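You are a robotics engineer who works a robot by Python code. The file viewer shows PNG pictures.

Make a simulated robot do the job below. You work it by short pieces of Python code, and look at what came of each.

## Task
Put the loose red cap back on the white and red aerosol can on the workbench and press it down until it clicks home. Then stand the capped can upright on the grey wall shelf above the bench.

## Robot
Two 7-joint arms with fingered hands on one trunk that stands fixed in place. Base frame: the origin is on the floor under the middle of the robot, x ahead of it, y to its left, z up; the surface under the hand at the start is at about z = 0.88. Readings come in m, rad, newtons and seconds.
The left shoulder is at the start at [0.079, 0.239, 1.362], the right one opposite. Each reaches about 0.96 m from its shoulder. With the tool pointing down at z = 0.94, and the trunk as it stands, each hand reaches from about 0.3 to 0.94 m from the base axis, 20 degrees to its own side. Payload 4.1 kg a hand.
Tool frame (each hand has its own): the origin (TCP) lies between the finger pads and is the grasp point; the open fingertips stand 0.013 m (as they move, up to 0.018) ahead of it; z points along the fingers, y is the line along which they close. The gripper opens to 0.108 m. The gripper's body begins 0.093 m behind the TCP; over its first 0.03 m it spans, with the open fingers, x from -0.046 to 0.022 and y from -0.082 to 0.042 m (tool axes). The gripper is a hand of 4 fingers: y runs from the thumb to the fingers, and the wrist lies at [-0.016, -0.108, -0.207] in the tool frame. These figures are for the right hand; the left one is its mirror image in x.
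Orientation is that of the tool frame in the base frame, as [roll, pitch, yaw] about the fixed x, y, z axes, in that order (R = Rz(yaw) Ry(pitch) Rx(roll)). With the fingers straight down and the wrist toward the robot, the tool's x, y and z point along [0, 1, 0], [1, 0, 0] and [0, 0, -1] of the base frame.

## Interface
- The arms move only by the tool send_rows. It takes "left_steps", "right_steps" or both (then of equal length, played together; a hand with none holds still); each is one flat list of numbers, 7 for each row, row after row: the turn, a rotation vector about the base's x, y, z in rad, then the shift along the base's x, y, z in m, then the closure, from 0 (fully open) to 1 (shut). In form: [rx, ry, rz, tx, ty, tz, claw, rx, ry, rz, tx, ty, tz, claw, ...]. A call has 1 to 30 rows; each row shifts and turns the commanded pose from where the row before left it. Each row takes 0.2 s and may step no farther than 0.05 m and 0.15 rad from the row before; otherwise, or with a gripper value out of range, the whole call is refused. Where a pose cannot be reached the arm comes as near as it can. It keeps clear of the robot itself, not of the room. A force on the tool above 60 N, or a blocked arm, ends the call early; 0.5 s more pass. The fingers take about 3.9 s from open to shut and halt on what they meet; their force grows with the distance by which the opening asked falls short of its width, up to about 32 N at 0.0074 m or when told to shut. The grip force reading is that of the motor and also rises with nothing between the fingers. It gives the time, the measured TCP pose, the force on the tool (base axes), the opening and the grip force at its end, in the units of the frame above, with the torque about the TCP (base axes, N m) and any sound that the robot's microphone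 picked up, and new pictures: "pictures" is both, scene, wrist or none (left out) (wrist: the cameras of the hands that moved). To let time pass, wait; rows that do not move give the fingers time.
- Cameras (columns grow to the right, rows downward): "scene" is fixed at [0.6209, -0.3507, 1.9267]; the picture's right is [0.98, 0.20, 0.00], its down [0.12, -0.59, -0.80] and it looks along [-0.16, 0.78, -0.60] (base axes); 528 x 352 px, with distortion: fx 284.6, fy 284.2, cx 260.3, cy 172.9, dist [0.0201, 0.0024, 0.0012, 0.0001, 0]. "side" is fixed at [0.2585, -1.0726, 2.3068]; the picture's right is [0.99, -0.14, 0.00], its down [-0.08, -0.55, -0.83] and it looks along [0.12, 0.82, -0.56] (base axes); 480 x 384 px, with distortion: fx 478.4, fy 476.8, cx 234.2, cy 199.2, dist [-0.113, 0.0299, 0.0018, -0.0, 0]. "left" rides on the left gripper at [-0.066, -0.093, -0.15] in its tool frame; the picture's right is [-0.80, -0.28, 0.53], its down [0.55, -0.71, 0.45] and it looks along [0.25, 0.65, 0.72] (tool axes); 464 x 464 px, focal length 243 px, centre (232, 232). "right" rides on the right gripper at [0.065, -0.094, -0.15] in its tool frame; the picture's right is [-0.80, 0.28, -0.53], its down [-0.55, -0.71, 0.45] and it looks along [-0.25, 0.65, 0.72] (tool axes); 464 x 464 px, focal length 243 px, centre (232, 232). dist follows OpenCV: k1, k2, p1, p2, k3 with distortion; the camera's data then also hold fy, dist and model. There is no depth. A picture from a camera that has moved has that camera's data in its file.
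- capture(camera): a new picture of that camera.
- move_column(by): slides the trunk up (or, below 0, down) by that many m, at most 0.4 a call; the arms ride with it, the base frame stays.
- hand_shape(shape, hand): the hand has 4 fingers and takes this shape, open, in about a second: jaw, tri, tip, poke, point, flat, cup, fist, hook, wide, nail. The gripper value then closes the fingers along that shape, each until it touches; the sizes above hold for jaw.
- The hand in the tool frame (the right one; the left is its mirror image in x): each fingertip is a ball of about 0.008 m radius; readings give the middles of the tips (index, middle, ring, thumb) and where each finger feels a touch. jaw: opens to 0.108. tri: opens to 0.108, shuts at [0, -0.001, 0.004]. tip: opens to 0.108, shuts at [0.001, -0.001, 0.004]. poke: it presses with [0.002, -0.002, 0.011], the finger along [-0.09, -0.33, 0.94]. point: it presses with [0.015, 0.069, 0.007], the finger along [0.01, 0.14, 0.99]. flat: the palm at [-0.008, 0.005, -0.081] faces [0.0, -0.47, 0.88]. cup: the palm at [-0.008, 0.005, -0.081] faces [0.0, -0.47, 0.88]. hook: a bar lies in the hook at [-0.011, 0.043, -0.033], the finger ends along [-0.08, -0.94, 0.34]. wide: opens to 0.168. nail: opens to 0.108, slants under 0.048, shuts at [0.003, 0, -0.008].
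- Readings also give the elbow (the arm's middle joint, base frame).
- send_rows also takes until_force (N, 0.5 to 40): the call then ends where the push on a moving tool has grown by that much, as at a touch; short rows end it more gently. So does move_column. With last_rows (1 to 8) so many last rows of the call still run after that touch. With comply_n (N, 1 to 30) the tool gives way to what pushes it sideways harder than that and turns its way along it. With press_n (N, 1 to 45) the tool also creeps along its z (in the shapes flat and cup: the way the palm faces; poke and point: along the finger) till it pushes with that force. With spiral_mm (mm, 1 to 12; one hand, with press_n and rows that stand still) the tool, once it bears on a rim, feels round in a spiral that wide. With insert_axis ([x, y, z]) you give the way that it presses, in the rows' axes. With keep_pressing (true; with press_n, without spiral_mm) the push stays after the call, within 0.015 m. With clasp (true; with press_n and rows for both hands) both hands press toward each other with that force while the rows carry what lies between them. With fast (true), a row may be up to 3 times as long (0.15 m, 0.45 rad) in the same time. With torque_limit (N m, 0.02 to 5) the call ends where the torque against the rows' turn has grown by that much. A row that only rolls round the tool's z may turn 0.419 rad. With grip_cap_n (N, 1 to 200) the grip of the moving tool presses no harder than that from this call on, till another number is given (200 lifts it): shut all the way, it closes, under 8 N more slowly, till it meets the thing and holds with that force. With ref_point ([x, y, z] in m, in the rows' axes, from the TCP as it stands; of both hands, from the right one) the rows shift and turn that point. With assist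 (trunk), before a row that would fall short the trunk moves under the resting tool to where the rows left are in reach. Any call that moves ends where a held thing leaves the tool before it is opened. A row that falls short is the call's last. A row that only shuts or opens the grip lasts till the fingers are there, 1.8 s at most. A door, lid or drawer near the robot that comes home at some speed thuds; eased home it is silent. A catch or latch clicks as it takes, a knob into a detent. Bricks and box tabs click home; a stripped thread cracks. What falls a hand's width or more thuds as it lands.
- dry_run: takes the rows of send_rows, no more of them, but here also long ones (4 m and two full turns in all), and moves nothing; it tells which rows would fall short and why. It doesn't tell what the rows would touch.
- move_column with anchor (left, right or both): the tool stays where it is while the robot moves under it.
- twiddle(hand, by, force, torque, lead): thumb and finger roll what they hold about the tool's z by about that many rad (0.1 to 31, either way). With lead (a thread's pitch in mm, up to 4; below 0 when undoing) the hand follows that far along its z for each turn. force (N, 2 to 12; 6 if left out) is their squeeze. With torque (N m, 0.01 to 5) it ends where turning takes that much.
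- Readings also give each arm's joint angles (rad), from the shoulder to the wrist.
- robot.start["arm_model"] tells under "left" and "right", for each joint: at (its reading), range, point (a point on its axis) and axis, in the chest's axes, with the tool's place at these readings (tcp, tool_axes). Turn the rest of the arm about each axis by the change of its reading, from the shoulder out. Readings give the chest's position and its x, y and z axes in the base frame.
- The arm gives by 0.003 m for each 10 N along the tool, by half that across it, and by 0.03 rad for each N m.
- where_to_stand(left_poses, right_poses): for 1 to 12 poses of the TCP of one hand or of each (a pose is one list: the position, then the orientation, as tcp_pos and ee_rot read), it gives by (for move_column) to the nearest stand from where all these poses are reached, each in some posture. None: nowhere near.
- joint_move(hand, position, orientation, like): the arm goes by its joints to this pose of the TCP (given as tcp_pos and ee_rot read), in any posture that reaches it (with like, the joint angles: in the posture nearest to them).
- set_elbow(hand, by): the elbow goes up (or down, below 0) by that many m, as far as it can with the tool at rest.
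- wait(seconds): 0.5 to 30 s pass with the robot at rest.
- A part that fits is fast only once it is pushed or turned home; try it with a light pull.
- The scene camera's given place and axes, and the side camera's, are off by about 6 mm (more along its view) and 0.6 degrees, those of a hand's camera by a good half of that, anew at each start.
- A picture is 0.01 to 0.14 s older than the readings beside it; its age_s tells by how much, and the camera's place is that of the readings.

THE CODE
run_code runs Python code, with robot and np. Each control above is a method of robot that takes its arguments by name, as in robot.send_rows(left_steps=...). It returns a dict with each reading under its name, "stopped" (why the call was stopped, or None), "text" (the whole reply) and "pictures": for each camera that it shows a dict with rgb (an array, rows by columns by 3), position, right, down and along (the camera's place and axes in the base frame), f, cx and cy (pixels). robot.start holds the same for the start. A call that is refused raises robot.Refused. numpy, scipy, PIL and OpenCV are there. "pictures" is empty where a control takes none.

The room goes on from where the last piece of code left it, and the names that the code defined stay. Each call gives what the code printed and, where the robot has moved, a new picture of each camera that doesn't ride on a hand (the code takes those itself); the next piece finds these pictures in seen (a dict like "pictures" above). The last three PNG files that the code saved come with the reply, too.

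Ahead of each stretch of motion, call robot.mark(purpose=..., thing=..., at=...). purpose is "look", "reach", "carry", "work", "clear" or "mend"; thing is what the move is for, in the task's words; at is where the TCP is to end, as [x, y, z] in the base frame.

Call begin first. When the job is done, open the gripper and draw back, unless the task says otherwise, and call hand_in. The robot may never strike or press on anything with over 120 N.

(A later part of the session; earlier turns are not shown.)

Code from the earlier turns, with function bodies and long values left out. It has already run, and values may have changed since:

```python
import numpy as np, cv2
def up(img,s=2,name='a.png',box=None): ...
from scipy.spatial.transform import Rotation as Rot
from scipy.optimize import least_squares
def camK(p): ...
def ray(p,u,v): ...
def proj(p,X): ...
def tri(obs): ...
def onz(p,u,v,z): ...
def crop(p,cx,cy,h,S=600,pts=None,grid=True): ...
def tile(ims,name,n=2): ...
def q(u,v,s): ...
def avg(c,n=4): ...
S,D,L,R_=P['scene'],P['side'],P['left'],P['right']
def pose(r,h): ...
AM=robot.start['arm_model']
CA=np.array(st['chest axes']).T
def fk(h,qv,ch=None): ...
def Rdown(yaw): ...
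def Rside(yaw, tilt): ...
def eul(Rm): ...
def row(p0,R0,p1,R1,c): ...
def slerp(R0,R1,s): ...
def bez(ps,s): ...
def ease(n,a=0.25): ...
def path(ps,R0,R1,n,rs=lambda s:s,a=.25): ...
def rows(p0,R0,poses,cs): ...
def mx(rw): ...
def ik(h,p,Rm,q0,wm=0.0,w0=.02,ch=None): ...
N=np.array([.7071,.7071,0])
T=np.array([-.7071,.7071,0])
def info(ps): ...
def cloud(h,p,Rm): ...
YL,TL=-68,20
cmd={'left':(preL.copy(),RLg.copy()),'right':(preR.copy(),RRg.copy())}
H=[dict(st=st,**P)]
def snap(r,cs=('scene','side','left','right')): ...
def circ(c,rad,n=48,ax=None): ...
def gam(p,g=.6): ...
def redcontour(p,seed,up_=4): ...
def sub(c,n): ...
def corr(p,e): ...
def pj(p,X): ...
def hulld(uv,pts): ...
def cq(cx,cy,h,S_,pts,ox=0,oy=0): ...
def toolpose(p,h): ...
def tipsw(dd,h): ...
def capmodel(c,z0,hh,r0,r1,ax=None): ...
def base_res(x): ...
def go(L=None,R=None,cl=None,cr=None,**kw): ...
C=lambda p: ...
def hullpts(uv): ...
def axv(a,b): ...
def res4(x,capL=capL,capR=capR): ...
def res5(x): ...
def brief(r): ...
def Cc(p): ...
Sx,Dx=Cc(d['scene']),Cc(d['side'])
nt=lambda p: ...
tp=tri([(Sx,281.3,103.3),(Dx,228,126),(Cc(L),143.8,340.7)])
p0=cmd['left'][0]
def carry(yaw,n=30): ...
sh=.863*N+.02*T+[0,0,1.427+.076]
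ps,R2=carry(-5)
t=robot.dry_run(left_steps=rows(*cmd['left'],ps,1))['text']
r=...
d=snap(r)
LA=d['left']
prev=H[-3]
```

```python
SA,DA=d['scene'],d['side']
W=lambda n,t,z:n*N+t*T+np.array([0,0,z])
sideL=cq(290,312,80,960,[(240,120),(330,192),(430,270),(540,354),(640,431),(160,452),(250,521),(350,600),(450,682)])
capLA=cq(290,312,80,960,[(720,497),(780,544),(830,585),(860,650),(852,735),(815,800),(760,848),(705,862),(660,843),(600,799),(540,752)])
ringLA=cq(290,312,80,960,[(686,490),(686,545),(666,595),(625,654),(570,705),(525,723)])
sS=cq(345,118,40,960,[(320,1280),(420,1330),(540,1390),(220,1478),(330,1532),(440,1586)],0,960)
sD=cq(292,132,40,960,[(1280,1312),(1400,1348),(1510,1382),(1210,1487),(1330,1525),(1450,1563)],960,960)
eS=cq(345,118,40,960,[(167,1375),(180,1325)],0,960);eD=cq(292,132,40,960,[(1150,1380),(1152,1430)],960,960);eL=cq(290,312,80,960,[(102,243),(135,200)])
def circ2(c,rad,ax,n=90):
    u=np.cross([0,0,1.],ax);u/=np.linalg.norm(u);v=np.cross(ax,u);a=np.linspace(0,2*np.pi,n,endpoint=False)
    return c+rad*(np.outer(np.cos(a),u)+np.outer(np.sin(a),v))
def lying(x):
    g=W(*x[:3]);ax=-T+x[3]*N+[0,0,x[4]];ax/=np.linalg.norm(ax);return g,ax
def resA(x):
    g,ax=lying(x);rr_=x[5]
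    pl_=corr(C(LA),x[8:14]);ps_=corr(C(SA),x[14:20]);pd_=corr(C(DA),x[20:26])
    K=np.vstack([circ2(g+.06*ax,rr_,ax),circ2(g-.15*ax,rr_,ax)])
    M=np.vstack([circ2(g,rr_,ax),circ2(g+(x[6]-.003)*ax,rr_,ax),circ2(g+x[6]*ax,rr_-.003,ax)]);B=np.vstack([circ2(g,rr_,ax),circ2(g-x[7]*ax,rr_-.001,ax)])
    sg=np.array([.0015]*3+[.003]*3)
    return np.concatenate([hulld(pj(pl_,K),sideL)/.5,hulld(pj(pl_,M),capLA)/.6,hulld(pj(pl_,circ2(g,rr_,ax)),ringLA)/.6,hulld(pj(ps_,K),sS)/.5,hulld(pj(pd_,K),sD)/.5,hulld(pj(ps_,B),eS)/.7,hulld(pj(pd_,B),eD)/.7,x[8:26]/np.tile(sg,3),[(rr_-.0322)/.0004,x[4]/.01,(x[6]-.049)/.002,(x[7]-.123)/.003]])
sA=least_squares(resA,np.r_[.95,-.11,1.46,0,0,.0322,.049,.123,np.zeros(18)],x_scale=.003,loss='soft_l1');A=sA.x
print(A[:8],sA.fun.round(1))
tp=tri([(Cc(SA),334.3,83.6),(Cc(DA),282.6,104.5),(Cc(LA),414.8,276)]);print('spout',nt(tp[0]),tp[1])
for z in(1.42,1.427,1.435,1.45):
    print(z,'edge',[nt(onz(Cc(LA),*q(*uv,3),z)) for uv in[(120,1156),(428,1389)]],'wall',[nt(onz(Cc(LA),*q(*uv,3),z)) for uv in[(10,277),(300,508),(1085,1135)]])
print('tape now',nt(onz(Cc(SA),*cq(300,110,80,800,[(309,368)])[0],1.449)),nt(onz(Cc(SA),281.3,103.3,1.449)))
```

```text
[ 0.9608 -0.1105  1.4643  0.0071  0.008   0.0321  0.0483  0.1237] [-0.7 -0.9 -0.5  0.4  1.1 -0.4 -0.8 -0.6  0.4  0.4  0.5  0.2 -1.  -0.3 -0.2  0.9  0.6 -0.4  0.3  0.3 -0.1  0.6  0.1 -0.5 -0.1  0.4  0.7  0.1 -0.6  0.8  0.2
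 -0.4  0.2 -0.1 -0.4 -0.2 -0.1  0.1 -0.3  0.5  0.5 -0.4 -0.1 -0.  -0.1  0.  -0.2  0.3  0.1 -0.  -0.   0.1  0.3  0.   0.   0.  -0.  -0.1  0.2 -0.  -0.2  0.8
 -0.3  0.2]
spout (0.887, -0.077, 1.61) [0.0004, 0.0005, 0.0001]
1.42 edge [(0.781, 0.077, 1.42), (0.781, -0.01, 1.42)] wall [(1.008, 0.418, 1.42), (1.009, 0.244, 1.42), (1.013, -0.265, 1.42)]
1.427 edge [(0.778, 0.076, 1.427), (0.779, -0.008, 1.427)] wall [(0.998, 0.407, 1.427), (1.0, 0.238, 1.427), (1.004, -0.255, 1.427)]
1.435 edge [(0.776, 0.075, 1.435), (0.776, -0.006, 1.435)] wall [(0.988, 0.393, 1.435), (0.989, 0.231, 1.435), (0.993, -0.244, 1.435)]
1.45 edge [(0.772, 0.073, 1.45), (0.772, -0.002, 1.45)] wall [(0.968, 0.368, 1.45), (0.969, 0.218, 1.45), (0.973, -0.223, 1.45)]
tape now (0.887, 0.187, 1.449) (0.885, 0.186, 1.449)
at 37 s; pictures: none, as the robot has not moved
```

```python
Zh=np.array([0,0,1.]);N=N/np.linalg.norm(N);T=T/np.linalg.norm(T)
def Rtilt(al):
    a=np.radians(al);return np.stack([T,np.cos(a)*N+np.sin(a)*Zh,np.sin(a)*N-np.cos(a)*Zh],1)
cmd['left']=pose(r,'left');qL=np.array(r['left_joint angles'])
RF=Rtilt(45);ax0=W(.961,-.062,1.464);gF=ax0-(.004+.008)*RF[:,2];preF=gF-.045*RF[:,2]
p0,R0=cmd['left']
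psA=path([p0,(p0+preF)/2+[0,0,.012]-.01*N,preF],R0,RF,16,a=.25)
print(mx(rows(p0,R0,psA,.37)))
dr=-.07*N+.09*T
g2=ax0+dr+[0,0,-.016];Rf=Rside(0,0);fin=W(.87,.02,1.432+.08)
chain=psA[3::4]+[(gF,RF),(gF+dr,RF)]+path([gF+dr,g2],RF,Rtilt(0),4)+[(g2+[0,0,.05],Rtilt(0))]+path([g2+[0,0,.05],fin+[0,0,.02]],Rtilt(0),Rf,6)+[(fin,Rf),(fin-.1*Rf[:,2],Rf)]
print(robot.dry_run(left_steps=rows(p0,R0,chain,.37))['text'])
def joint_axes(h,qv):
    m=AM[h];Rm=np.eye(3);o=[]
    for i in range(7):
        a=np.array(m['axis'][i]);o.append(CA@Rm@a);Rm=Rm@Rot.from_rotvec(a*(qv[i]-m['at'][i])).as_matrix()
    return np.array(o)
qv=qL.copy()
for p,Rm in [(p0,R0)]+chain:
    qv,e=ik('left',p,Rm,qv);pts=fk('left',qv)[2];a6=joint_axes('left',qv)[5]
    print(nt(p),qv.round(2),'elbow',nt(pts[3]),'wrist',nt(pts[5]),'+a6',nt(pts[5]+.075*a6),'-a6',nt(pts[5]-.075*a6))
pts=fk('left',qL)[2];a6=joint_axes('left',qL)[5]
mk=np.vstack([pts,[pts[5]+s*a6 for s in np.arange(-.1,.11,.025)]])
tile([crop(SA,240,110,60,800,pj(C(SA),mk)),crop(DA,210,135,50,800,pj(C(DA),mk))],'a.png')
```

```text
(np.float64(0.101), np.float64(0.008))
every row is in reach
left fingertips at the last pose, as now bent (base frame): [[0.504, 0.65, 1.522], [0.504, 0.633, 1.503], [0.5, 0.641, 1.486], [0.503, 0.621, 1.514]]
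(0.864, 0.019, 1.527) [ 0.43  1.37  0.28  1.98  0.59 -1.48  2.16] elbow (0.557, 0.301, 1.322) wrist (0.652, 0.102, 1.582) +a6 (0.628, 0.054, 1.53) -a6 (0.677, 0.15, 1.634)
(0.873, 0.001, 1.526) [ 0.51  1.47  0.09  1.94  0.58 -1.45  2.02] elbow (0.559, 0.303, 1.36) wrist (0.66, 0.074, 1.591) +a6 (0.638, 0.032, 1.533) -a6 (0.683, 0.115, 1.649)
(0.89, -0.025, 1.521) [ 0.75  1.49 -0.21  1.87  0.5  -1.45  1.72] elbow (0.572, 0.277, 1.386) wrist (0.674, 0.027, 1.595) +a6 (0.656, -0.009, 1.532) -a6 (0.692, 0.063, 1.658)
(0.908, -0.048, 1.512) [ 0.93  1.44 -0.45  1.78  0.39 -1.45  1.39] elbow (0.587, 0.244, 1.395) wrist (0.688, -0.018, 1.586) +a6 (0.675, -0.05, 1.519) -a6 (0.701, 0.013, 1.653)
(0.921, -0.062, 1.504) [ 1.02  1.41 -0.59  1.73  0.31 -1.42  1.19] elbow (0.593, 0.225, 1.398) wrist (0.698, -0.046, 1.574) +a6 (0.688, -0.074, 1.505) -a6 (0.708, -0.018, 1.643)
(0.953, -0.062, 1.472) [ 0.97  1.38 -0.61  1.64  0.26 -1.32  1.22] elbow (0.595, 0.222, 1.383) wrist (0.73, -0.046, 1.542) +a6 (0.72, -0.072, 1.473) -a6 (0.74, -0.02, 1.612)
(0.883, 0.028, 1.472) [ 0.45  1.55 -0.09  1.96  0.35 -1.4   1.22] elbow (0.549, 0.319, 1.376) wrist (0.66, 0.044, 1.542) +a6 (0.65, 0.019, 1.472) -a6 (0.67, 0.07, 1.612)
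(0.884, 0.028, 1.468) [ 0.58  1.55 -0.14  1.91  0.53 -1.47  1.14] elbow (0.556, 0.306, 1.387) wrist (0.675, 0.044, 1.571) +a6 (0.655, 0.013, 1.506) -a6 (0.695, 0.076, 1.636)
(0.887, 0.028, 1.46) [ 0.8   1.5  -0.22  1.77  0.74 -1.62  0.99] elbow (0.573, 0.275, 1.396) wrist (0.708, 0.044, 1.61) +a6 (0.676, 0.003, 1.556) -a6 (0.74, 0.085, 1.664)
(0.889, 0.028, 1.453) [ 1.    1.43 -0.29  1.57  0.88 -1.77  0.87] elbow (0.589, 0.235, 1.407) wrist (0.751, 0.044, 1.641) +a6 (0.711, -0.004, 1.6) -a6 (0.79, 0.093, 1.682)
(0.891, 0.028, 1.448) [ 1.12  1.37 -0.35  1.41  0.93 -1.87  0.79] elbow (0.597, 0.208, 1.417) wrist (0.783, 0.044, 1.655) +a6 (0.74, -0.009, 1.623) -a6 (0.825, 0.097, 1.687)
(0.891, 0.028, 1.498) [ 1.32  1.34 -0.43  1.28  0.9  -1.92  0.7 ] elbow (0.599, 0.181, 1.45) wrist (0.783, 0.044, 1.705) +a6 (0.744, -0.013, 1.676) -a6 (0.821, 0.101, 1.734)
(0.889, 0.027, 1.501) [ 1.2   1.38 -0.3   1.39  0.92 -1.87  0.85] elbow (0.596, 0.203, 1.434) wrist (0.767, 0.066, 1.697) +a6 (0.727, 0.009, 1.668) -a6 (0.807, 0.122, 1.726)
(0.885, 0.026, 1.508) [ 0.93  1.35  0.04  1.58  0.85 -1.78  1.12] elbow (0.594, 0.227, 1.384) wrist (0.733, 0.101, 1.67) +a6 (0.694, 0.044, 1.641) -a6 (0.772, 0.158, 1.699)
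(0.881, 0.024, 1.515) [ 0.76  1.22  0.29  1.76  0.68 -1.71  1.35] elbow (0.592, 0.222, 1.323) wrist (0.701, 0.12, 1.63) +a6 (0.667, 0.06, 1.602) -a6 (0.735, 0.181, 1.659)
(0.876, 0.022, 1.522) [ 0.68  1.06  0.41  1.9   0.46 -1.61  1.56] elbow (0.587, 0.199, 1.264) wrist (0.674, 0.122, 1.584) +a6 (0.648, 0.057, 1.557) -a6 (0.7, 0.187, 1.611)
(0.872, 0.021, 1.529) [ 0.65  0.88  0.45  1.99  0.19 -1.48  1.76] elbow (0.576, 0.158, 1.211) wrist (0.654, 0.104, 1.537) +a6 (0.638, 0.035, 1.513) -a6 (0.669, 0.174, 1.561)
(0.87, 0.02, 1.532) [ 0.66  0.79  0.45  2.01  0.04 -1.41  1.87] elbow (0.568, 0.132, 1.19) wrist (0.647, 0.09, 1.516) +a6 (0.637, 0.019, 1.494) -a6 (0.657, 0.161, 1.538)
(0.87, 0.02, 1.512) [ 0.62  0.76  0.46  2.02  0.03 -1.38  1.87] elbow (0.558, 0.134, 1.172) wrist (0.647, 0.09, 1.496) +a6 (0.637, 0.019, 1.473) -a6 (0.657, 0.161, 1.518)
(0.799, 0.091, 1.512) [ 0.5   0.79  0.66  2.27  0.18 -1.56  1.82] elbow (0.544, 0.177, 1.159) wrist (0.577, 0.16, 1.496) +a6 (0.566, 0.088, 1.477) -a6 (0.587, 0.233, 1.514)
at 37 s; pictures: scene, side, a.png
```

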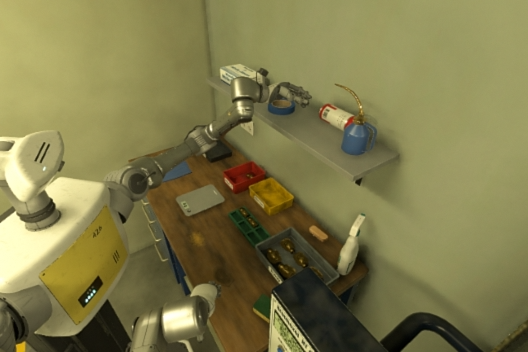

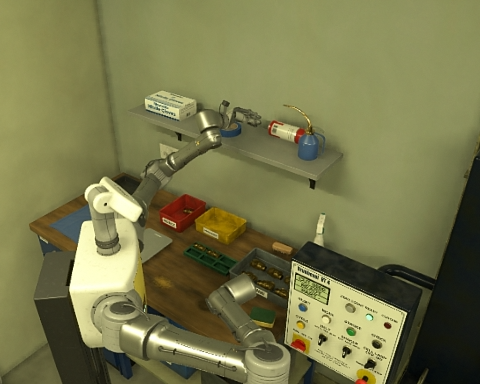

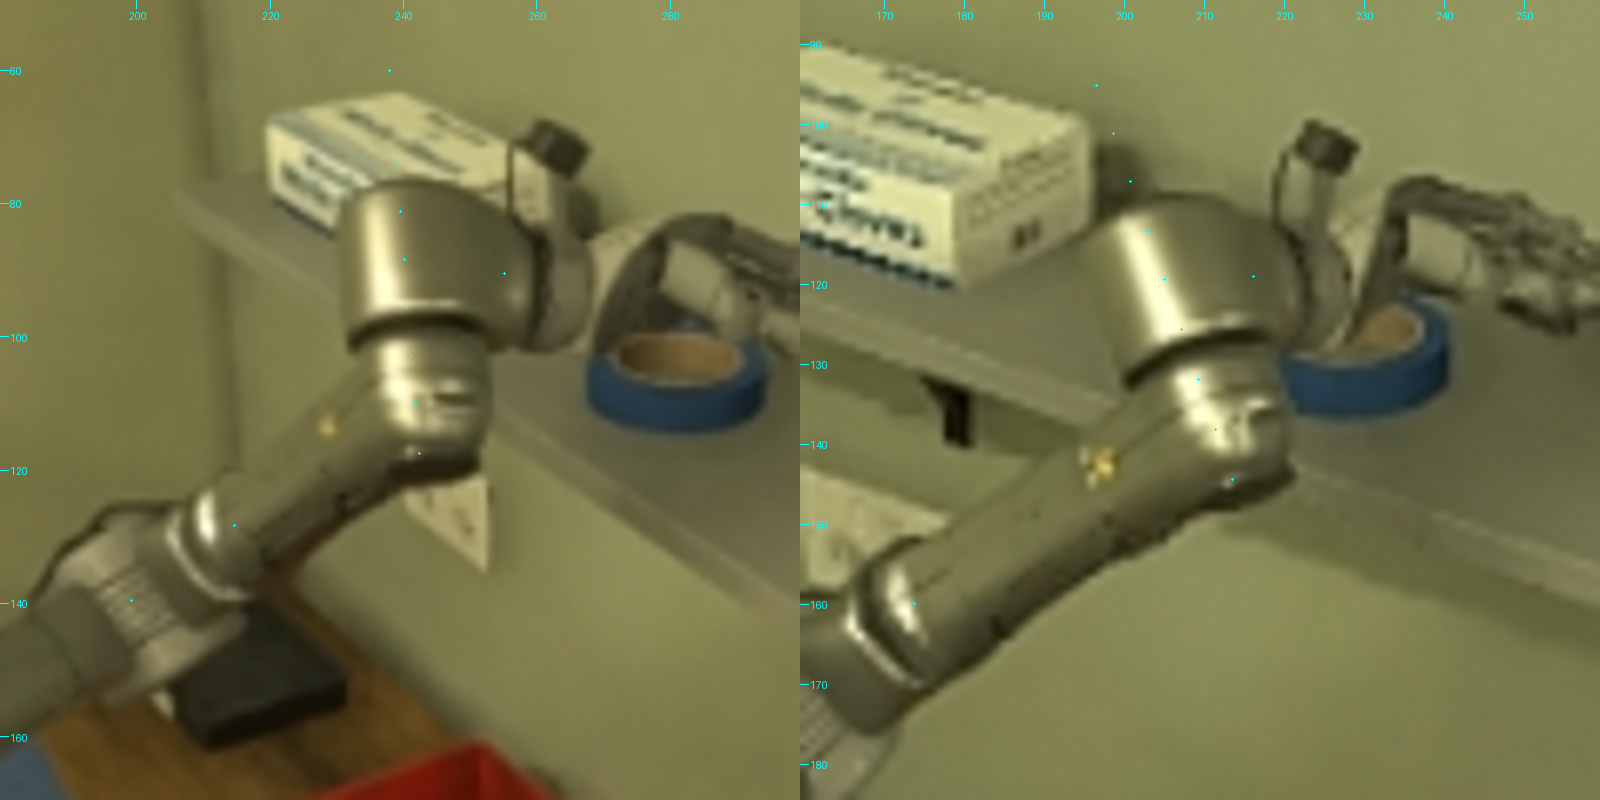

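```python
robot.mark(purpose="mend",thing="aerosol can lying on the wall shelf",at=[float(x) for x in gF])
r=go(psA,None,.36,None)
d=snap(r);LB=d['left']
g,ax=lying(A);cmod=np.vstack([circ2(g,.0321,ax,40),circ2(g+.048*ax,.0321,ax,40),circ2(g-.124*ax,.0321,ax,40)])
tile([crop(gam(LB,.8),240,290,120,960,np.vstack([pj(C(LB),cmod),pj(C(LB),tipsw(d,'left'))])),crop(gam(LB,.8),232,232,232,960),crop(d['scene'],315,118,60,960),crop(d['side'],265,135,60,960)],'a.png')
```

```text
time: 41.0
left_tcp_pos: [0.6946, 0.6071, 1.505]
left_ee_rot: [2.356, -0.004, 2.357]
left_wrist_force: [-0.6, 0.4, 0.5]
left_moment: [0.01, 0.0, -0.03]
left_grip_width: 0.0677
left_grasp_force: 0.1
left_shape: jaw
left_fingertips: [[-0.0089, 0.0426, 0.0044], [0.0095, 0.0417, 0.0043], [0.0272, 0.042, 0.0004], [0.0043, -0.042, 0.0032]]
left_joint angles: [1.042, 1.45, -0.63, 1.754, 0.335, -1.419, 1.218]
left_elbow: [0.252, 0.5834, 1.407]
right_tcp_pos: [0.3948, 0.0142, 1.1252]
right_ee_rot: [-3.141, 0.0, -3.053]
right_wrist_force: [-0.7, 0.1, -0.1]
right_moment: [-0.01, -0.02, 0.02]
right_grip_width: 0.1062
right_grasp_force: 0.1
right_shape: jaw
right_fingertips: [[0.0089, 0.0611, 0.0039], [-0.0106, 0.0624, 0.0045], [-0.0273, 0.0627, 0.001], [-0.0079, -0.0618, 0.0018]]
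right_joint angles: [1.466, 0.916, -1.545, 2.485, 1.197, -0.707, 0.328]
right_elbow: [0.4223, -0.4293, 1.4025]
left joints allow a turn about the tool's z of: [2.967, -1.047]
trunk travel left (down, up): [-0.866, 0.074]
chest position: [0.0052, 0.0018, 1.3593]
chest axes: [[1.0, 0.0, -0.0039], [0.0, 1.0, -0.0014], [0.0039, 0.0014, 1.0]]
STOPPED: None
at 41 s; pictures: scene, side, a.png
```

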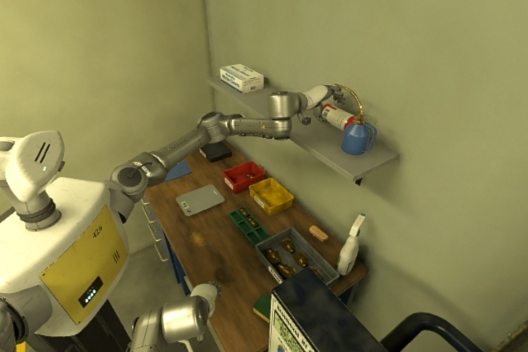

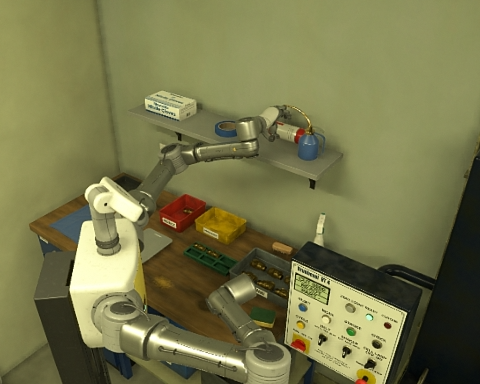

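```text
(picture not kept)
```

```python
sideB=cq(240,290,120,960,[(370,489),(470,425),(570,361),(670,296),(580,682),(680,630),(780,578),(840,547)])
def resB(x):
    g,ax=lying(x);K=np.vstack([circ2(g+.06*ax,x[5],ax),circ2(g-.15*ax,x[5],ax)])
    return np.r_[resA(x[:26]),hulld(pj(corr(C(LB),x[26:32]),K),sideB)/.4,x[26:32]/np.array([.0007]*3+[.002]*3)]
sB=least_squares(resB,np.r_[A,np.zeros(6)],x_scale=.003,loss='soft_l1');B=sB.x;print(B[:8],sB.fun[-14:].round(1))
for z in(1.43,1.433):print([nt(onz(Cc(LB),*uv,z)) for uv in cq(240,290,120,960,[(0,915),(150,835),(290,760)])])
print(nt(toolpose(LB,'left')[0]),nt(cmd['left'][0]))
```

```text
[ 0.9636 -0.1112  1.4625  0.0029  0.0066  0.0321  0.0485  0.1248] [-0.2 -0.3 -0.4  0.  -1.9 -0.9  0.1  0.9 -0.2 -0.1 -0.4 -0.1 -0.1 -0.2]
[(1.0, 0.205, 1.43), (0.998, 0.131, 1.43), (0.996, 0.071, 1.43)]
[(0.993, 0.196, 1.433), (0.991, 0.124, 1.433), (0.989, 0.065, 1.433)]
(0.92, -0.062, 1.504) (0.921, -0.062, 1.504)
at 41 s; pictures: none, as the robot has not moved
```

```python
ax0=W(.963,-.062,1.4627);gF=ax0-.0105*RF[:,2];p0=cmd['left'][0]
ps=[(p0+(gF-p0)*s,RF) for s in(.1,.2,.3,.4,.5,.6,.7,.78,.85,.9,.94,.97,1)]
r=go(ps,None,.36,None,until_force=3)
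d=snap(r);LC=d['left'];print(nt(toolpose(LC,'left')[0]),nt(gF))
g,ax=lying(B);cmod=np.vstack([circ2(g,.0321,ax,40),circ2(g+.048*ax,.0321,ax,40),circ2(g-.124*ax,.0321,ax,40)])
def show(d,extra=None):
    Lx=d['left']
    tile([crop(gam(Lx,.8),240,270,130,960,None if extra is None else pj(C(Lx),extra)),crop(gam(Lx,.8),232,232,232,960),crop(d['scene'],310,110,60,960),crop(d['side'],260,128,60,960)],'a.png')
show(d,cmod)
```

```text
time: 43.9
left_tcp_pos: [0.7184, 0.6313, 1.4719]
left_ee_rot: [2.356, -0.004, 2.357]
left_wrist_force: [-0.4, -0.2, 1.8]
left_moment: [-0.02, 0.05, 0.04]
left_grip_width: 0.0674
left_grasp_force: 0.0
left_shape: jaw
left_fingertips: [[-0.0089, 0.0426, 0.0044], [0.0095, 0.0417, 0.0043], [0.0272, 0.042, 0.0004], [0.0043, -0.042, 0.0032]]
left_touch: [-, -, -, [0.001, -0.0472, 0.0124]]
left_joint angles: [1.002, 1.429, -0.668, 1.667, 0.291, -1.314, 1.26]
left_elbow: [0.2552, 0.5833, 1.3947]
right_tcp_pos: [0.3947, 0.014, 1.1253]
right_ee_rot: [-3.141, 0.0, -3.053]
right_wrist_force: [0.2, -0.4, 0.2]
right_moment: [0.0, -0.01, -0.02]
right_grip_width: 0.1062
right_grasp_force: 0.0
right_shape: jaw
right_fingertips: [[0.0089, 0.0611, 0.0039], [-0.0106, 0.0624, 0.0045], [-0.0273, 0.0627, 0.001], [-0.0079, -0.0618, 0.0018]]
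right_joint angles: [1.468, 0.916, -1.545, 2.485, 1.199, -0.707, 0.328]
right_elbow: [0.4223, -0.4293, 1.4025]
left joints allow a turn about the tool's z of: [2.618, -2.094]
trunk travel left (down, up): [-0.866, 0.074]
chest position: [0.0053, 0.0024, 1.3594]
chest axes: [[1.0, 0.0, -0.0038], [0.0, 1.0, -0.0012], [0.0038, 0.0012, 1.0]]
STOPPED: None
(0.953, -0.062, 1.47) (0.956, -0.062, 1.47)
at 44 s; pictures: scene, side, a.png
```

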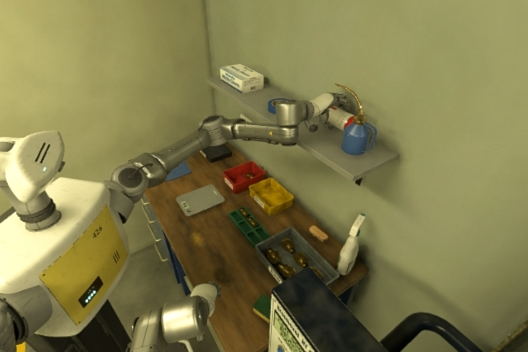

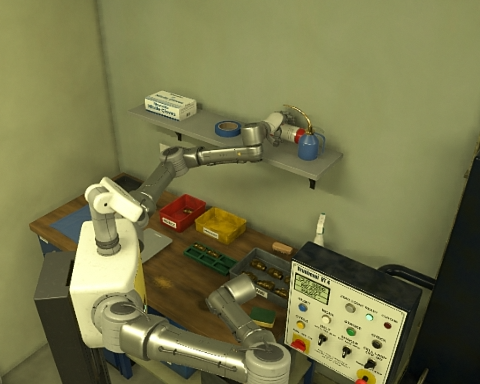

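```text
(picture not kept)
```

```python
def brief(r):
    for l in r['text'].split('\n'):
        if not l.startswith(('right','chest','trunk','left_shape','left joints')):print(l)
def goL(ps,cl,**kw):
    r=robot.send_rows(left_steps=rows(*cmd['left'],ps,cl),**kw);cmd['left']=(np.array(ps[-1][0]),ps[-1][1]);brief(r);return r
r=goL([cmd['left']],1.0,grip_cap_n=8)
d=snap(r);print(nt(toolpose(d['left'],'left')[0]));show(d,cmod)
```

```text
time: 45.2
left_tcp_pos: [0.7185, 0.6315, 1.4719]
left_ee_rot: [2.355, -0.002, 2.354]
left_wrist_force: [1.1, 0.5, 1.5]
left_mean force: [-0.02, 0.25, 1.24]
left_moment: [0.02, 0.01, -0.01]
left_grip_width: 0.0593
left_grasp_force: 7.9
left_fingertips: [[-0.0088, 0.0371, 0.0049], [0.0085, 0.0393, 0.0044], [0.0263, 0.0373, 0.0004], [0.0038, -0.0374, 0.0026]]
left_touch: [[-0.009, 0.0325, 0.0056], [0.0092, 0.0326, 0.0072], [0.0266, 0.0309, 0.0026], [0.0042, -0.031, 0.0053]]
left_joint angles: [1.002, 1.429, -0.668, 1.665, 0.29, -1.312, 1.26]
left_elbow: [0.2552, 0.5833, 1.3947]
(0.953, -0.062, 1.47)
at 45 s; pictures: scene, side, a.png
```

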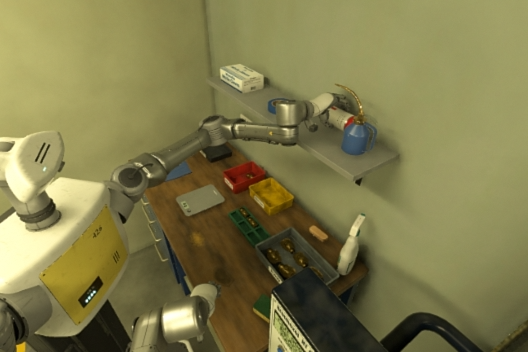

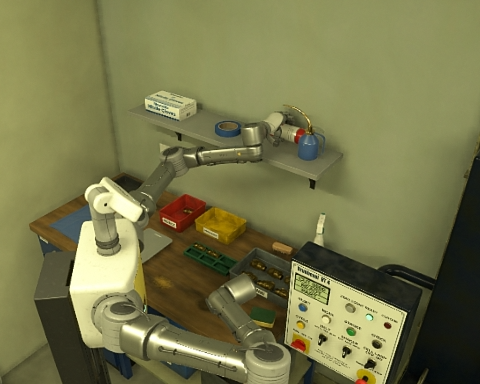

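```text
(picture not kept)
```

```python
p0=cmd['left'][0];dr=-.068*N+.085*T
robot.mark(purpose="mend",thing="slide the lying aerosol can away from the wall",at=[float(x) for x in p0+dr])
ps=[(p0+dr*e+[0,0,.0012],RF) for e in ease(14,.3)]
r=goL(ps,1.0)
d=snap(r);print(nt(toolpose(d['left'],'left')[0]));show(d,cmod+dr)
```

```text
time: 48.5
left_tcp_pos: [0.6118, 0.6435, 1.4729]
left_ee_rot: [2.352, -0.005, 2.353]
left_wrist_force: [1.3, 0.1, 3.0]
left_moment: [0.07, 0.0, -0.02]
left_grip_width: 0.0579
left_grasp_force: 7.8
left_fingertips: [[-0.0084, 0.0383, 0.0045], [0.0099, 0.0376, 0.004], [0.0263, 0.0373, 0.0004], [0.0044, -0.0354, 0.0032]]
left_touch: [[-0.0084, 0.0326, 0.0055], [0.0101, 0.033, 0.0061], [0.0266, 0.0316, 0.0026], [0.0034, -0.0297, 0.0056]]
left_joint angles: [0.651, 1.838, -0.525, 1.986, 0.438, -1.237, 1.525]
left_elbow: [0.1256, 0.6035, 1.4697]
(0.887, 0.022, 1.472)
at 48 s; pictures: scene, side, a.png
```

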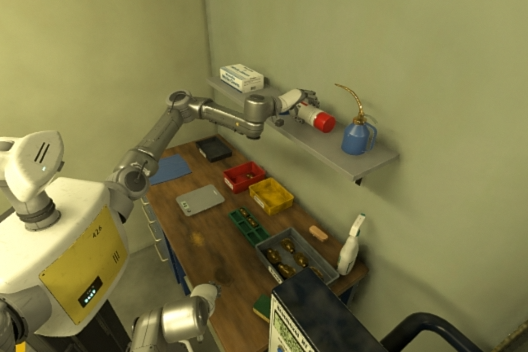

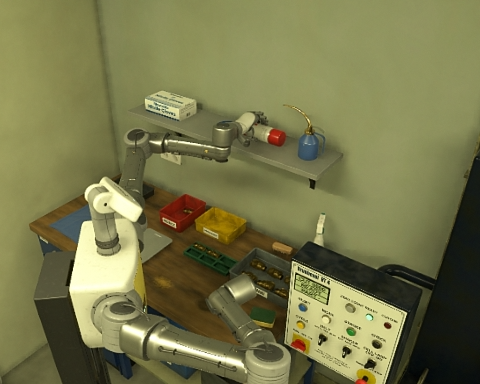

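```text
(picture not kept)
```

```python
axn=W(.896,.023,1.4627)
ps=[(cmd['left'][0]+[0,0,-.0004],RF)];cl=[.36]
for i,e in enumerate(ease(13,.3)):
    al=45*(1-e);c=max(.22,.36-.14*e/.35);s=.0615-.054*c;a=np.radians(al)
    Dm=.0124+((s+.005)*np.sin(a)-.0325+.004*min(1,e/.15+.3))/np.cos(a)
    Dd=max(Dm,.012-.027*e)
    ps.append((axn-.010*e*T-Dd*Rtilt(al)[:,2],Rtilt(al)));cl.append(c);print(round(al),round(c,2),round(Dd,4),nt(ps[-1][0]))
t=robot.dry_run(left_steps=rows(*cmd['left'],ps,cl))['text'];print(t,mx(rows(*cmd['left'],ps,cl)))
if t.startswith('every'):
    robot.mark(purpose="mend",thing="grip the lying aerosol can deeply",at=[float(x) for x in ps[-1][0]])
    r=goL(ps,cl,until_force=8)
    d=snap(r);print(nt(toolpose(d['left'],'left')[0]));show(d,cmod+dr)
```

```text
44 0.35 0.0157 (0.885, 0.023, 1.474)
41 0.33 0.0165 (0.885, 0.022, 1.475)
38 0.3 0.0156 (0.886, 0.021, 1.475)
34 0.26 0.013 (0.889, 0.02, 1.474)
29 0.22 0.0102 (0.891, 0.019, 1.472)
25 0.22 0.0062 (0.893, 0.018, 1.468)
20 0.22 0.0022 (0.895, 0.018, 1.465)
16 0.22 -0.0017 (0.896, 0.017, 1.461)
11 0.22 -0.0056 (0.897, 0.016, 1.457)
7 0.22 -0.0095 (0.897, 0.015, 1.453)
4 0.22 -0.0127 (0.897, 0.014, 1.45)
1 0.22 -0.0143 (0.896, 0.013, 1.448)
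0 0.22 -0.015 (0.896, 0.013, 1.448)
every row is in reach
left fingertips at the last pose, as now bent (base frame): [[0.657, 0.663, 1.445], [0.644, 0.677, 1.445], [0.631, 0.688, 1.449], [0.596, 0.621, 1.446]] (np.float64(0.077), np.float64(0.004))
time: 52.5
left_tcp_pos: [0.6234, 0.6439, 1.4495]
left_ee_rot: [-3.139, 0.001, 2.352]
left_wrist_force: [0.3, 0.0, 0.9]
left_moment: [-0.01, -0.04, 0.01]
left_grip_width: 0.0845
left_grasp_force: 0.0
left_fingertips: [[-0.0088, 0.0503, 0.0043], [0.0098, 0.0497, 0.0043], [0.0277, 0.05, -0.0001], [0.0056, -0.0501, 0.0032]]
left_joint angles: [1.236, 1.452, -0.572, 1.415, 1.065, -1.78, 0.857]
left_elbow: [0.2607, 0.5696, 1.4448]
(0.896, 0.013, 1.448)
at 52 s; pictures: scene, side, a.png
```

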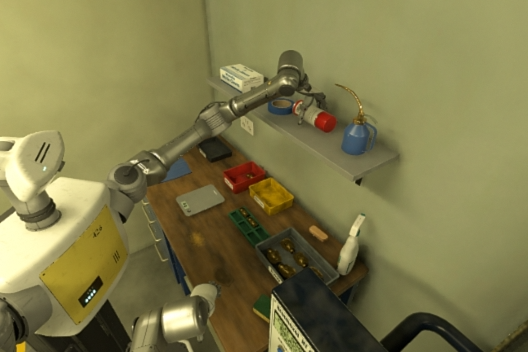

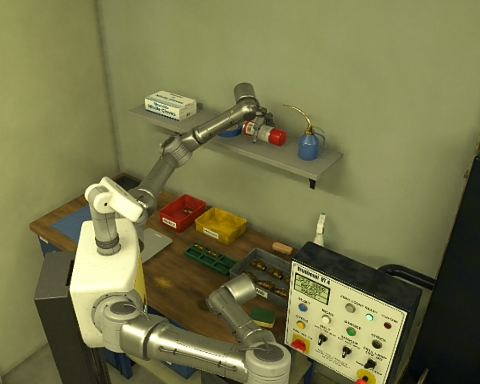

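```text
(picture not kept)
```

```python
p1=cmd['left'][0]+.005*N+[0,0,-.0025];R0_=Rtilt(0)
r=goL([(p1,R0_),(p1,R0_),(p1,R0_)],[.25,1,1],grip_cap_n=15)
d=snap(r);print(nt(toolpose(d['left'],'left')[0]));LG=d['left'];show(d,cmod+dr+.006*N)
```

```text
time: 55.7
left_tcp_pos: [0.6277, 0.6476, 1.4461]
left_ee_rot: [-3.14, 0.001, 2.352]
left_wrist_force: [-0.6, -1.2, 0.4]
left_mean force: [0.02, -0.11, -0.01]
left_moment: [-0.02, 0.01, 0.0]
left_grip_width: 0.0489
left_grasp_force: 14.9
left_fingertips: [[-0.0075, 0.0302, 0.0039], [0.0105, 0.0323, 0.0044], [0.0266, 0.0354, 0.0011], [0.0031, -0.0333, 0.0029]]
left_touch: [[-0.0094, 0.0306, -0.0036], [0.011, 0.0271, 0.0007], [0.0267, 0.0302, -0.0029], [0.0025, -0.0297, -0.0063]]
left_joint angles: [1.236, 1.445, -0.576, 1.4, 1.056, -1.77, 0.848]
left_elbow: [0.2633, 0.5726, 1.4445]
(0.902, 0.014, 1.445)
at 56 s; pictures: scene, side, a.png
```

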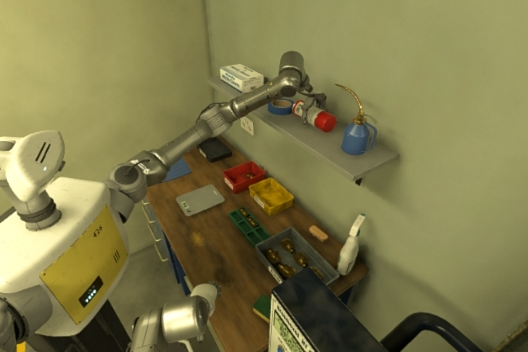

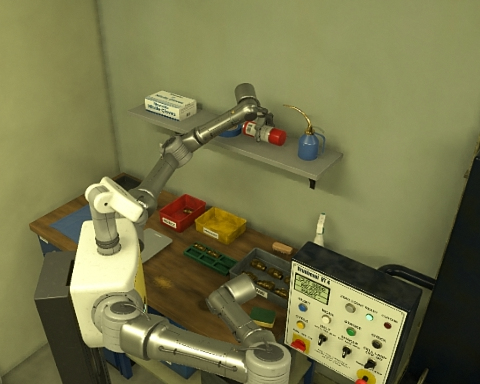

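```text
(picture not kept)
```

```python
coff=np.array([0,0,-.0165]);c0=cmd['left'][0]+R0_@coff
def upose(e,clr):
    th=np.pi/2*e;Rm=Rside(-45+40*e,90-90*e)
    c=W(c0@N+(.872-c0@N)*e,c0@T+.012*min(1,2*e),c0[2]-.032+clr+.085*np.sin(th)+.032*np.cos(th))
    return c-Rm@coff,Rm
es=ease(28,.25)
ups=[upose(0,.004),upose(0,.008)]+[upose(e,.012) for e in es]
tip=W(.887,-.077,1.61)
for p,Rm in ups[::3]+ups[-1:]:
    pts=np.vstack([circ2(p+Rm@(coff+[x,0,0]),.032,Rm[:,0]+[1e-6,0,0]) for x in np.linspace(-.089,.085,12)])
    print(nt(p),'spout',np.linalg.norm(np.vstack([pts,cloud('left',p,Rm)])-tip,axis=1).min().round(3),'low',pts[:,2].min().round(3),'tmax',(pts@T).max().round(3),'nmax',(pts@N).max().round(3))
t=robot.dry_run(left_steps=rows(*cmd['left'],ups,1))['text'];print(t,mx(rows(*cmd['left'],ups,1)))
if t.startswith('every'):
    robot.mark(purpose="mend",thing="stand the capped aerosol can upright on the wall shelf",at=[float(x) for x in upose(1,0)[0]])
    r=goL(ups[:9],1.0)
    d=snap(r)
    tile([crop(gam(LG,.8),235,270,140,960),crop(gam(d['left'],.8),235,270,140,960)],'a.png')
```

```text
(0.901, 0.013, 1.449) spout 0.085 low 1.434 tmax 0.098 nmax 0.933
(0.9, 0.013, 1.461) spout 0.085 low 1.442 tmax 0.1 nmax 0.934
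(0.898, 0.013, 1.472) spout 0.077 low 1.442 tmax 0.105 nmax 0.936
(0.895, 0.013, 1.487) spout 0.053 low 1.442 tmax 0.109 nmax 0.939
(0.893, 0.013, 1.501) spout 0.043 low 1.442 tmax 0.109 nmax 0.941
(0.89, 0.014, 1.513) spout 0.04 low 1.442 tmax 0.105 nmax 0.939
(0.889, 0.013, 1.521) spout 0.036 low 1.442 tmax 0.095 nmax 0.935
(0.887, 0.012, 1.526) spout 0.044 low 1.442 tmax 0.082 nmax 0.927
(0.885, 0.012, 1.528) spout 0.058 low 1.442 tmax 0.069 nmax 0.916
(0.883, 0.012, 1.527) spout 0.068 low 1.442 tmax 0.06 nmax 0.907
(0.883, 0.012, 1.527) spout 0.071 low 1.442 tmax 0.057 nmax 0.904
every row is in reach
left fingertips at the last pose, as now bent (base frame): [[0.622, 0.664, 1.535], [0.622, 0.665, 1.517], [0.619, 0.668, 1.5], [0.615, 0.6, 1.524]] (np.float64(0.075), np.float64(0.005))
time: 58.8
left_tcp_pos: [0.6253, 0.6413, 1.4838]
left_ee_rot: [-3.139, 0.308, 2.485]
left_wrist_force: [0.1, 0.4, -2.5]
left_moment: [-0.02, -0.03, 0.02]
left_grip_width: 0.0483
left_grasp_force: 15.2
left_fingertips: [[-0.0094, 0.0313, 0.0038], [0.0086, 0.0309, 0.0037], [0.0273, 0.0352, 0.0007], [0.0031, -0.0333, 0.0029]]
left_touch: [[-0.0093, 0.0287, -0.0048], [0.0105, 0.0261, 0.0011], [0.0264, 0.03, -0.0026], [0.0033, -0.0296, -0.0061]]
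left_joint angles: [1.175, 1.511, -0.44, 1.442, 1.161, -1.689, 1.101]
left_elbow: [0.2372, 0.5845, 1.449]
at 59 s; pictures: scene, side, a.png
```

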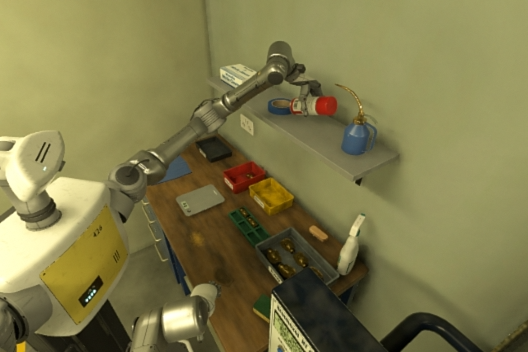

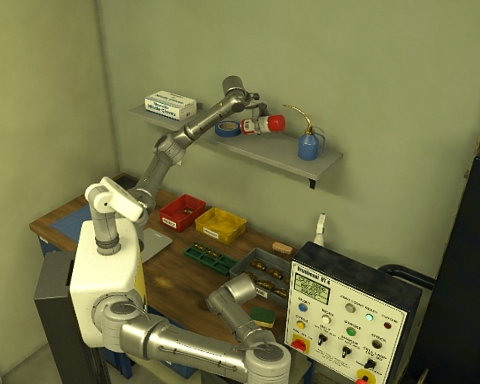

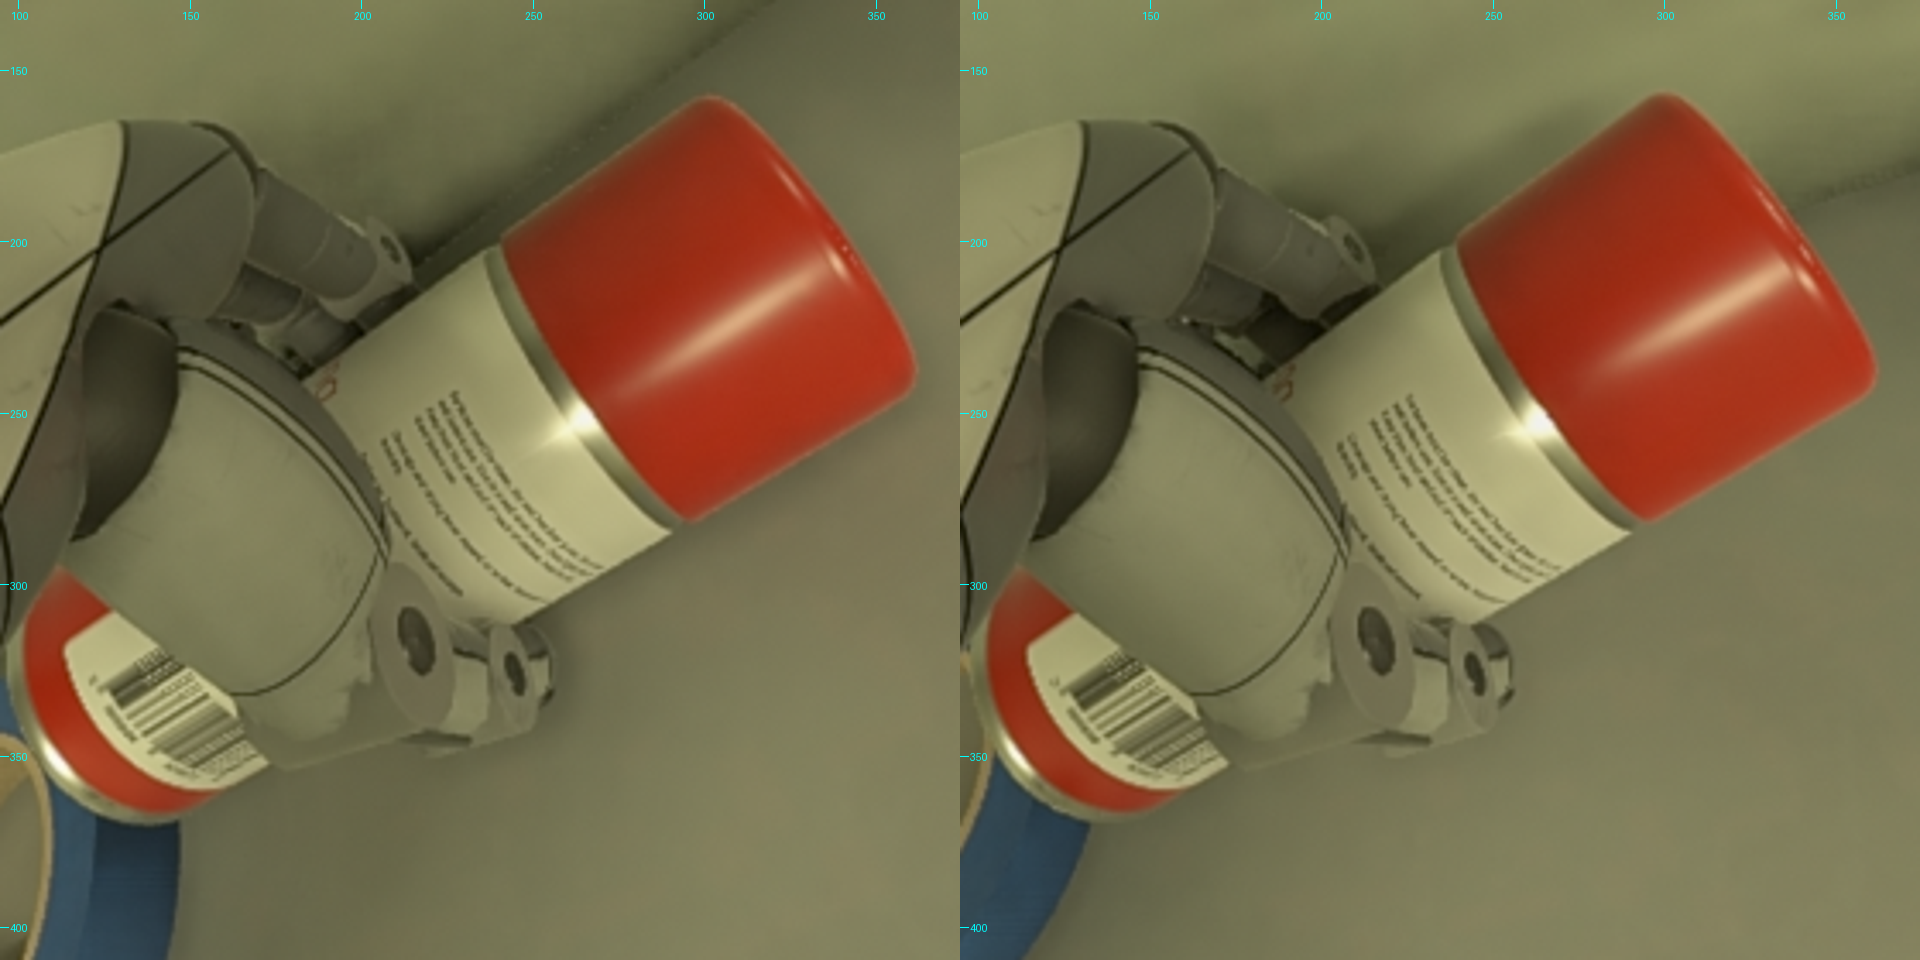

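```python
r=goL(ups[9:],1.0)
d=snap(r);LU=d['left']
p,Rm=cmd['left'];cc=p+Rm@coff
um=np.vstack([circ(cc+[0,0,z],.0321,40) for z in(-.085,.0395,.088)])
tile([crop(gam(LG,.8),235,270,140,960),crop(gam(LU,.8),235,270,140,960,pj(C(LU),um)),crop(d['scene'],300,105,50,960,pj(C(d['scene']),um)),crop(d['side'],255,125,50,960,pj(C(d['side']),um))],'a.png')
```

```text
time: 63.5
left_tcp_pos: [0.6131, 0.6332, 1.5266]
left_ee_rot: [0.311, 1.562, 0.219]
left_wrist_force: [0.6, 0.2, -2.7]
left_moment: [-0.02, -0.05, -0.04]
left_grip_width: 0.0466
left_grasp_force: 15.1
left_fingertips: [[-0.0089, 0.0284, 0.0033], [0.011, 0.03, 0.0043], [0.0262, 0.0333, -0.0002], [0.003, -0.0306, 0.0021]]
left_touch: [[-0.0102, 0.0328, -0.0185], [0.0099, 0.0263, 0.0012], [0.0263, 0.0287, -0.0024], [0.0026, -0.0302, -0.0092]]
left_joint angles: [0.302, 1.236, 0.304, 1.99, 0.271, -1.15, 2.405]
left_elbow: [0.1721, 0.5987, 1.2622]
at 63 s; pictures: scene, side, a.png
```

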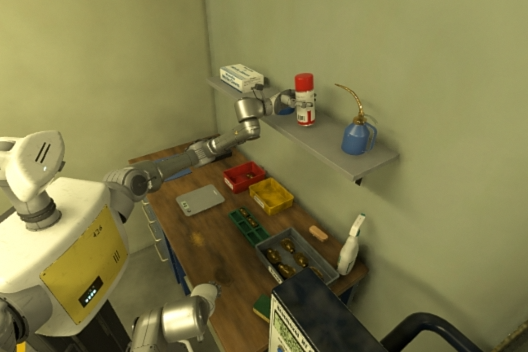

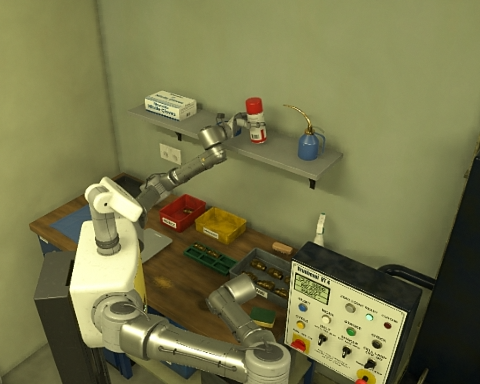

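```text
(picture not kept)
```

```python
dU=d;d=snap(r);print('change',np.abs(d['left']['rgb']-LU['rgb']).max(),np.abs(d['left']['rgb']-LU['rgb']).mean())
sideU=cq(235,270,140,960,[(1570,77),(1500,141),(1420,217),(1370,264),(1310,321),(1265,364),(1820,364),(1740,422),(1640,494),(1590,527),(1520,577),(1480,605),(1230,777)],960)
topU=cq(235,270,140,960,[(1630,82),(1690,146),(1750,213),(1810,284)],960)
ringU=cq(235,270,140,960,[(1384,290),(1405,345),(1445,405),(1500,466),(1555,510),(1585,519)],960)
botU=cq(235,270,140,960,[(988,690),(1010,765),(1060,815),(1120,833),(1165,822)],960)
sSU=cq(300,105,50,960,[(430,1200),(434,1290),(607,1180),(611,1280),(622,1480),(626,1570),(445,1560)],0,960)
sDU=cq(255,125,50,960,[(1351,1240),(1360,1320),(1506,1220),(1516,1300),(1545,1490),(1390,1540)],960,960)
def resU(x):
    g=x[:3];ax=axv(*x[3:5]);pl_=corr(C(LU),x[5:11]);ps_=corr(C(dU['scene']),x[11:17]);pd_=corr(C(dU['side']),x[17:23]);rr_=.0322
    K=np.vstack([circ(g+.07*ax,rr_,90,ax),circ(g-.15*ax,rr_,90,ax)]);M=np.vstack([circ(g,rr_,90,ax),circ(g+.0455*ax,rr_,90,ax),circ(g+.0485*ax,rr_-.003,90,ax)])
    return np.concatenate([hulld(pj(pl_,K),sideU)/.5,hulld(pj(pl_,M),topU)/.7,hulld(pj(pl_,circ(g,rr_,90,ax)),ringU)/.6,hulld(pj(pl_,circ(g-.1255*ax,rr_-.0005,90,ax)),botU)/1.5,hulld(pj(ps_,K),sSU)/.4,hulld(pj(pd_,K),sDU)/.4,x[5:]/np.tile([.0015]*3+[.003]*3,3)])
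sU=least_squares(resU,np.r_[cc+[0,0,.035],-.15,0,np.zeros(18)],x_scale=.003,loss='soft_l1');U=sU.x;axU=axv(*U[3:5])
bU=U[:3]-.1255*axU
print(U[:5],np.degrees(np.arccos(axU[2])),'bottom',bU,nt(bU),sU.fun.round(1))
```

```text
change 3.25 0.5953087067726912
[ 0.5856  0.6354  1.5608 -0.1456  0.0186] 8.35100415119937 bottom [0.6037 0.6331 1.4366] (0.875, 0.021, 1.437) [-1.6 -0.7 -0.8 -0.6 -0.7 -0.9 -2.8 -1.6 -0.4 -1.2 -0.5 -0.3 -1.   3.1  4.2  4.8  4.6  0.4  2.   2.2  2.1  2.4  0.4 -0.5  0.1  0.5  0.7  0.4 -0.5 -0.1 -0.9
 -0.5  1.   1.5  1.5 -0.6  0.1 -0.4 -0.4  1.1  0.4  0.   0.   0.   0.   0.2 -0.1 -0.1 -0.   0.   0.  -0.2  0.1 -0.   0.  -0.  -0.  -0.   0. ]
at 63 s; pictures: none, as the robot has not moved
```

```python
rv=np.cross(axU,Zh);rv*=np.arcsin(np.linalg.norm(rv))/np.linalg.norm(rv)
p0,R0=cmd['left'];ps=[]
for e in ease(6,.4):
    Q=Rot.from_rotvec(rv*e).as_matrix();ps.append((bU+Q@(p0-bU)+[0,0,-.001*e],Q@R0))
pe,Re=ps[-1]
ps+=[(pe-[0,0,.0013*k],Re) for k in range(1,9)]
r=goL(ps,1.0,until_force=4)
d=snap(r);LV=d['left']
um=np.vstack([circ([bU[0],bU[1],1.4305+z],.0321,40) for z in(0,.1255,.175)])
tile([crop(gam(LU,.8),235,270,140,960),crop(gam(LV,.8),235,270,140,960,pj(C(LV),um)),crop(d['scene'],300,105,50,960,pj(C(d['scene']),um)),crop(d['side'],255,125,50,960,pj(C(d['side']),um))],'a.png');print(pe)
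```

```text
time: 66.9
left_tcp_pos: [0.6262, 0.631, 1.5153]
left_ee_rot: [3.101, 1.428, 3.013]
left_wrist_force: [0.0, -0.3, -0.4]
left_moment: [-0.07, -0.04, 0.0]
left_grip_width: 0.0463
left_grasp_force: 15.4
left_fingertips: [[-0.0089, 0.0284, 0.0033], [0.011, 0.03, 0.0043], [0.0262, 0.0333, -0.0002], [0.0033, -0.0308, 0.0017]]
left_touch: [[-0.011, 0.0326, -0.0194], [0.0114, 0.0262, 0.0], [0.0277, 0.0292, -0.0027], [0.0035, -0.0296, -0.0091]]
left_joint angles: [0.335, 1.326, 0.236, 1.965, 0.391, -1.23, 2.358]
left_elbow: [0.17, 0.6066, 1.295]
stopped in row 14 (left hand): the force on the tool changed by as much as was asked; the commanded pose now lies on the row's line, as far along as the tool got
[0.6282 0.6312 1.5231]
at 67 s; pictures: scene, side, a.png
```

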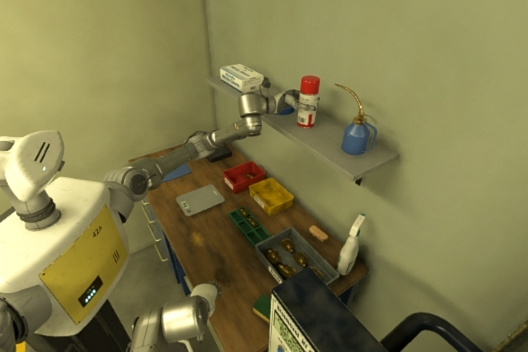

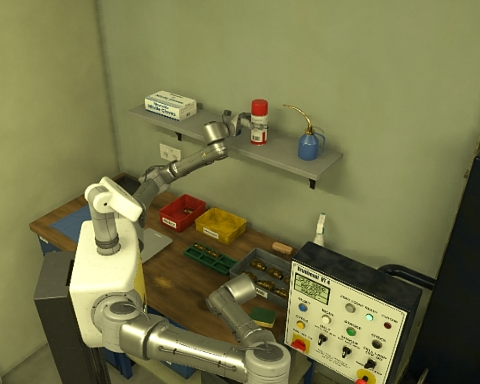

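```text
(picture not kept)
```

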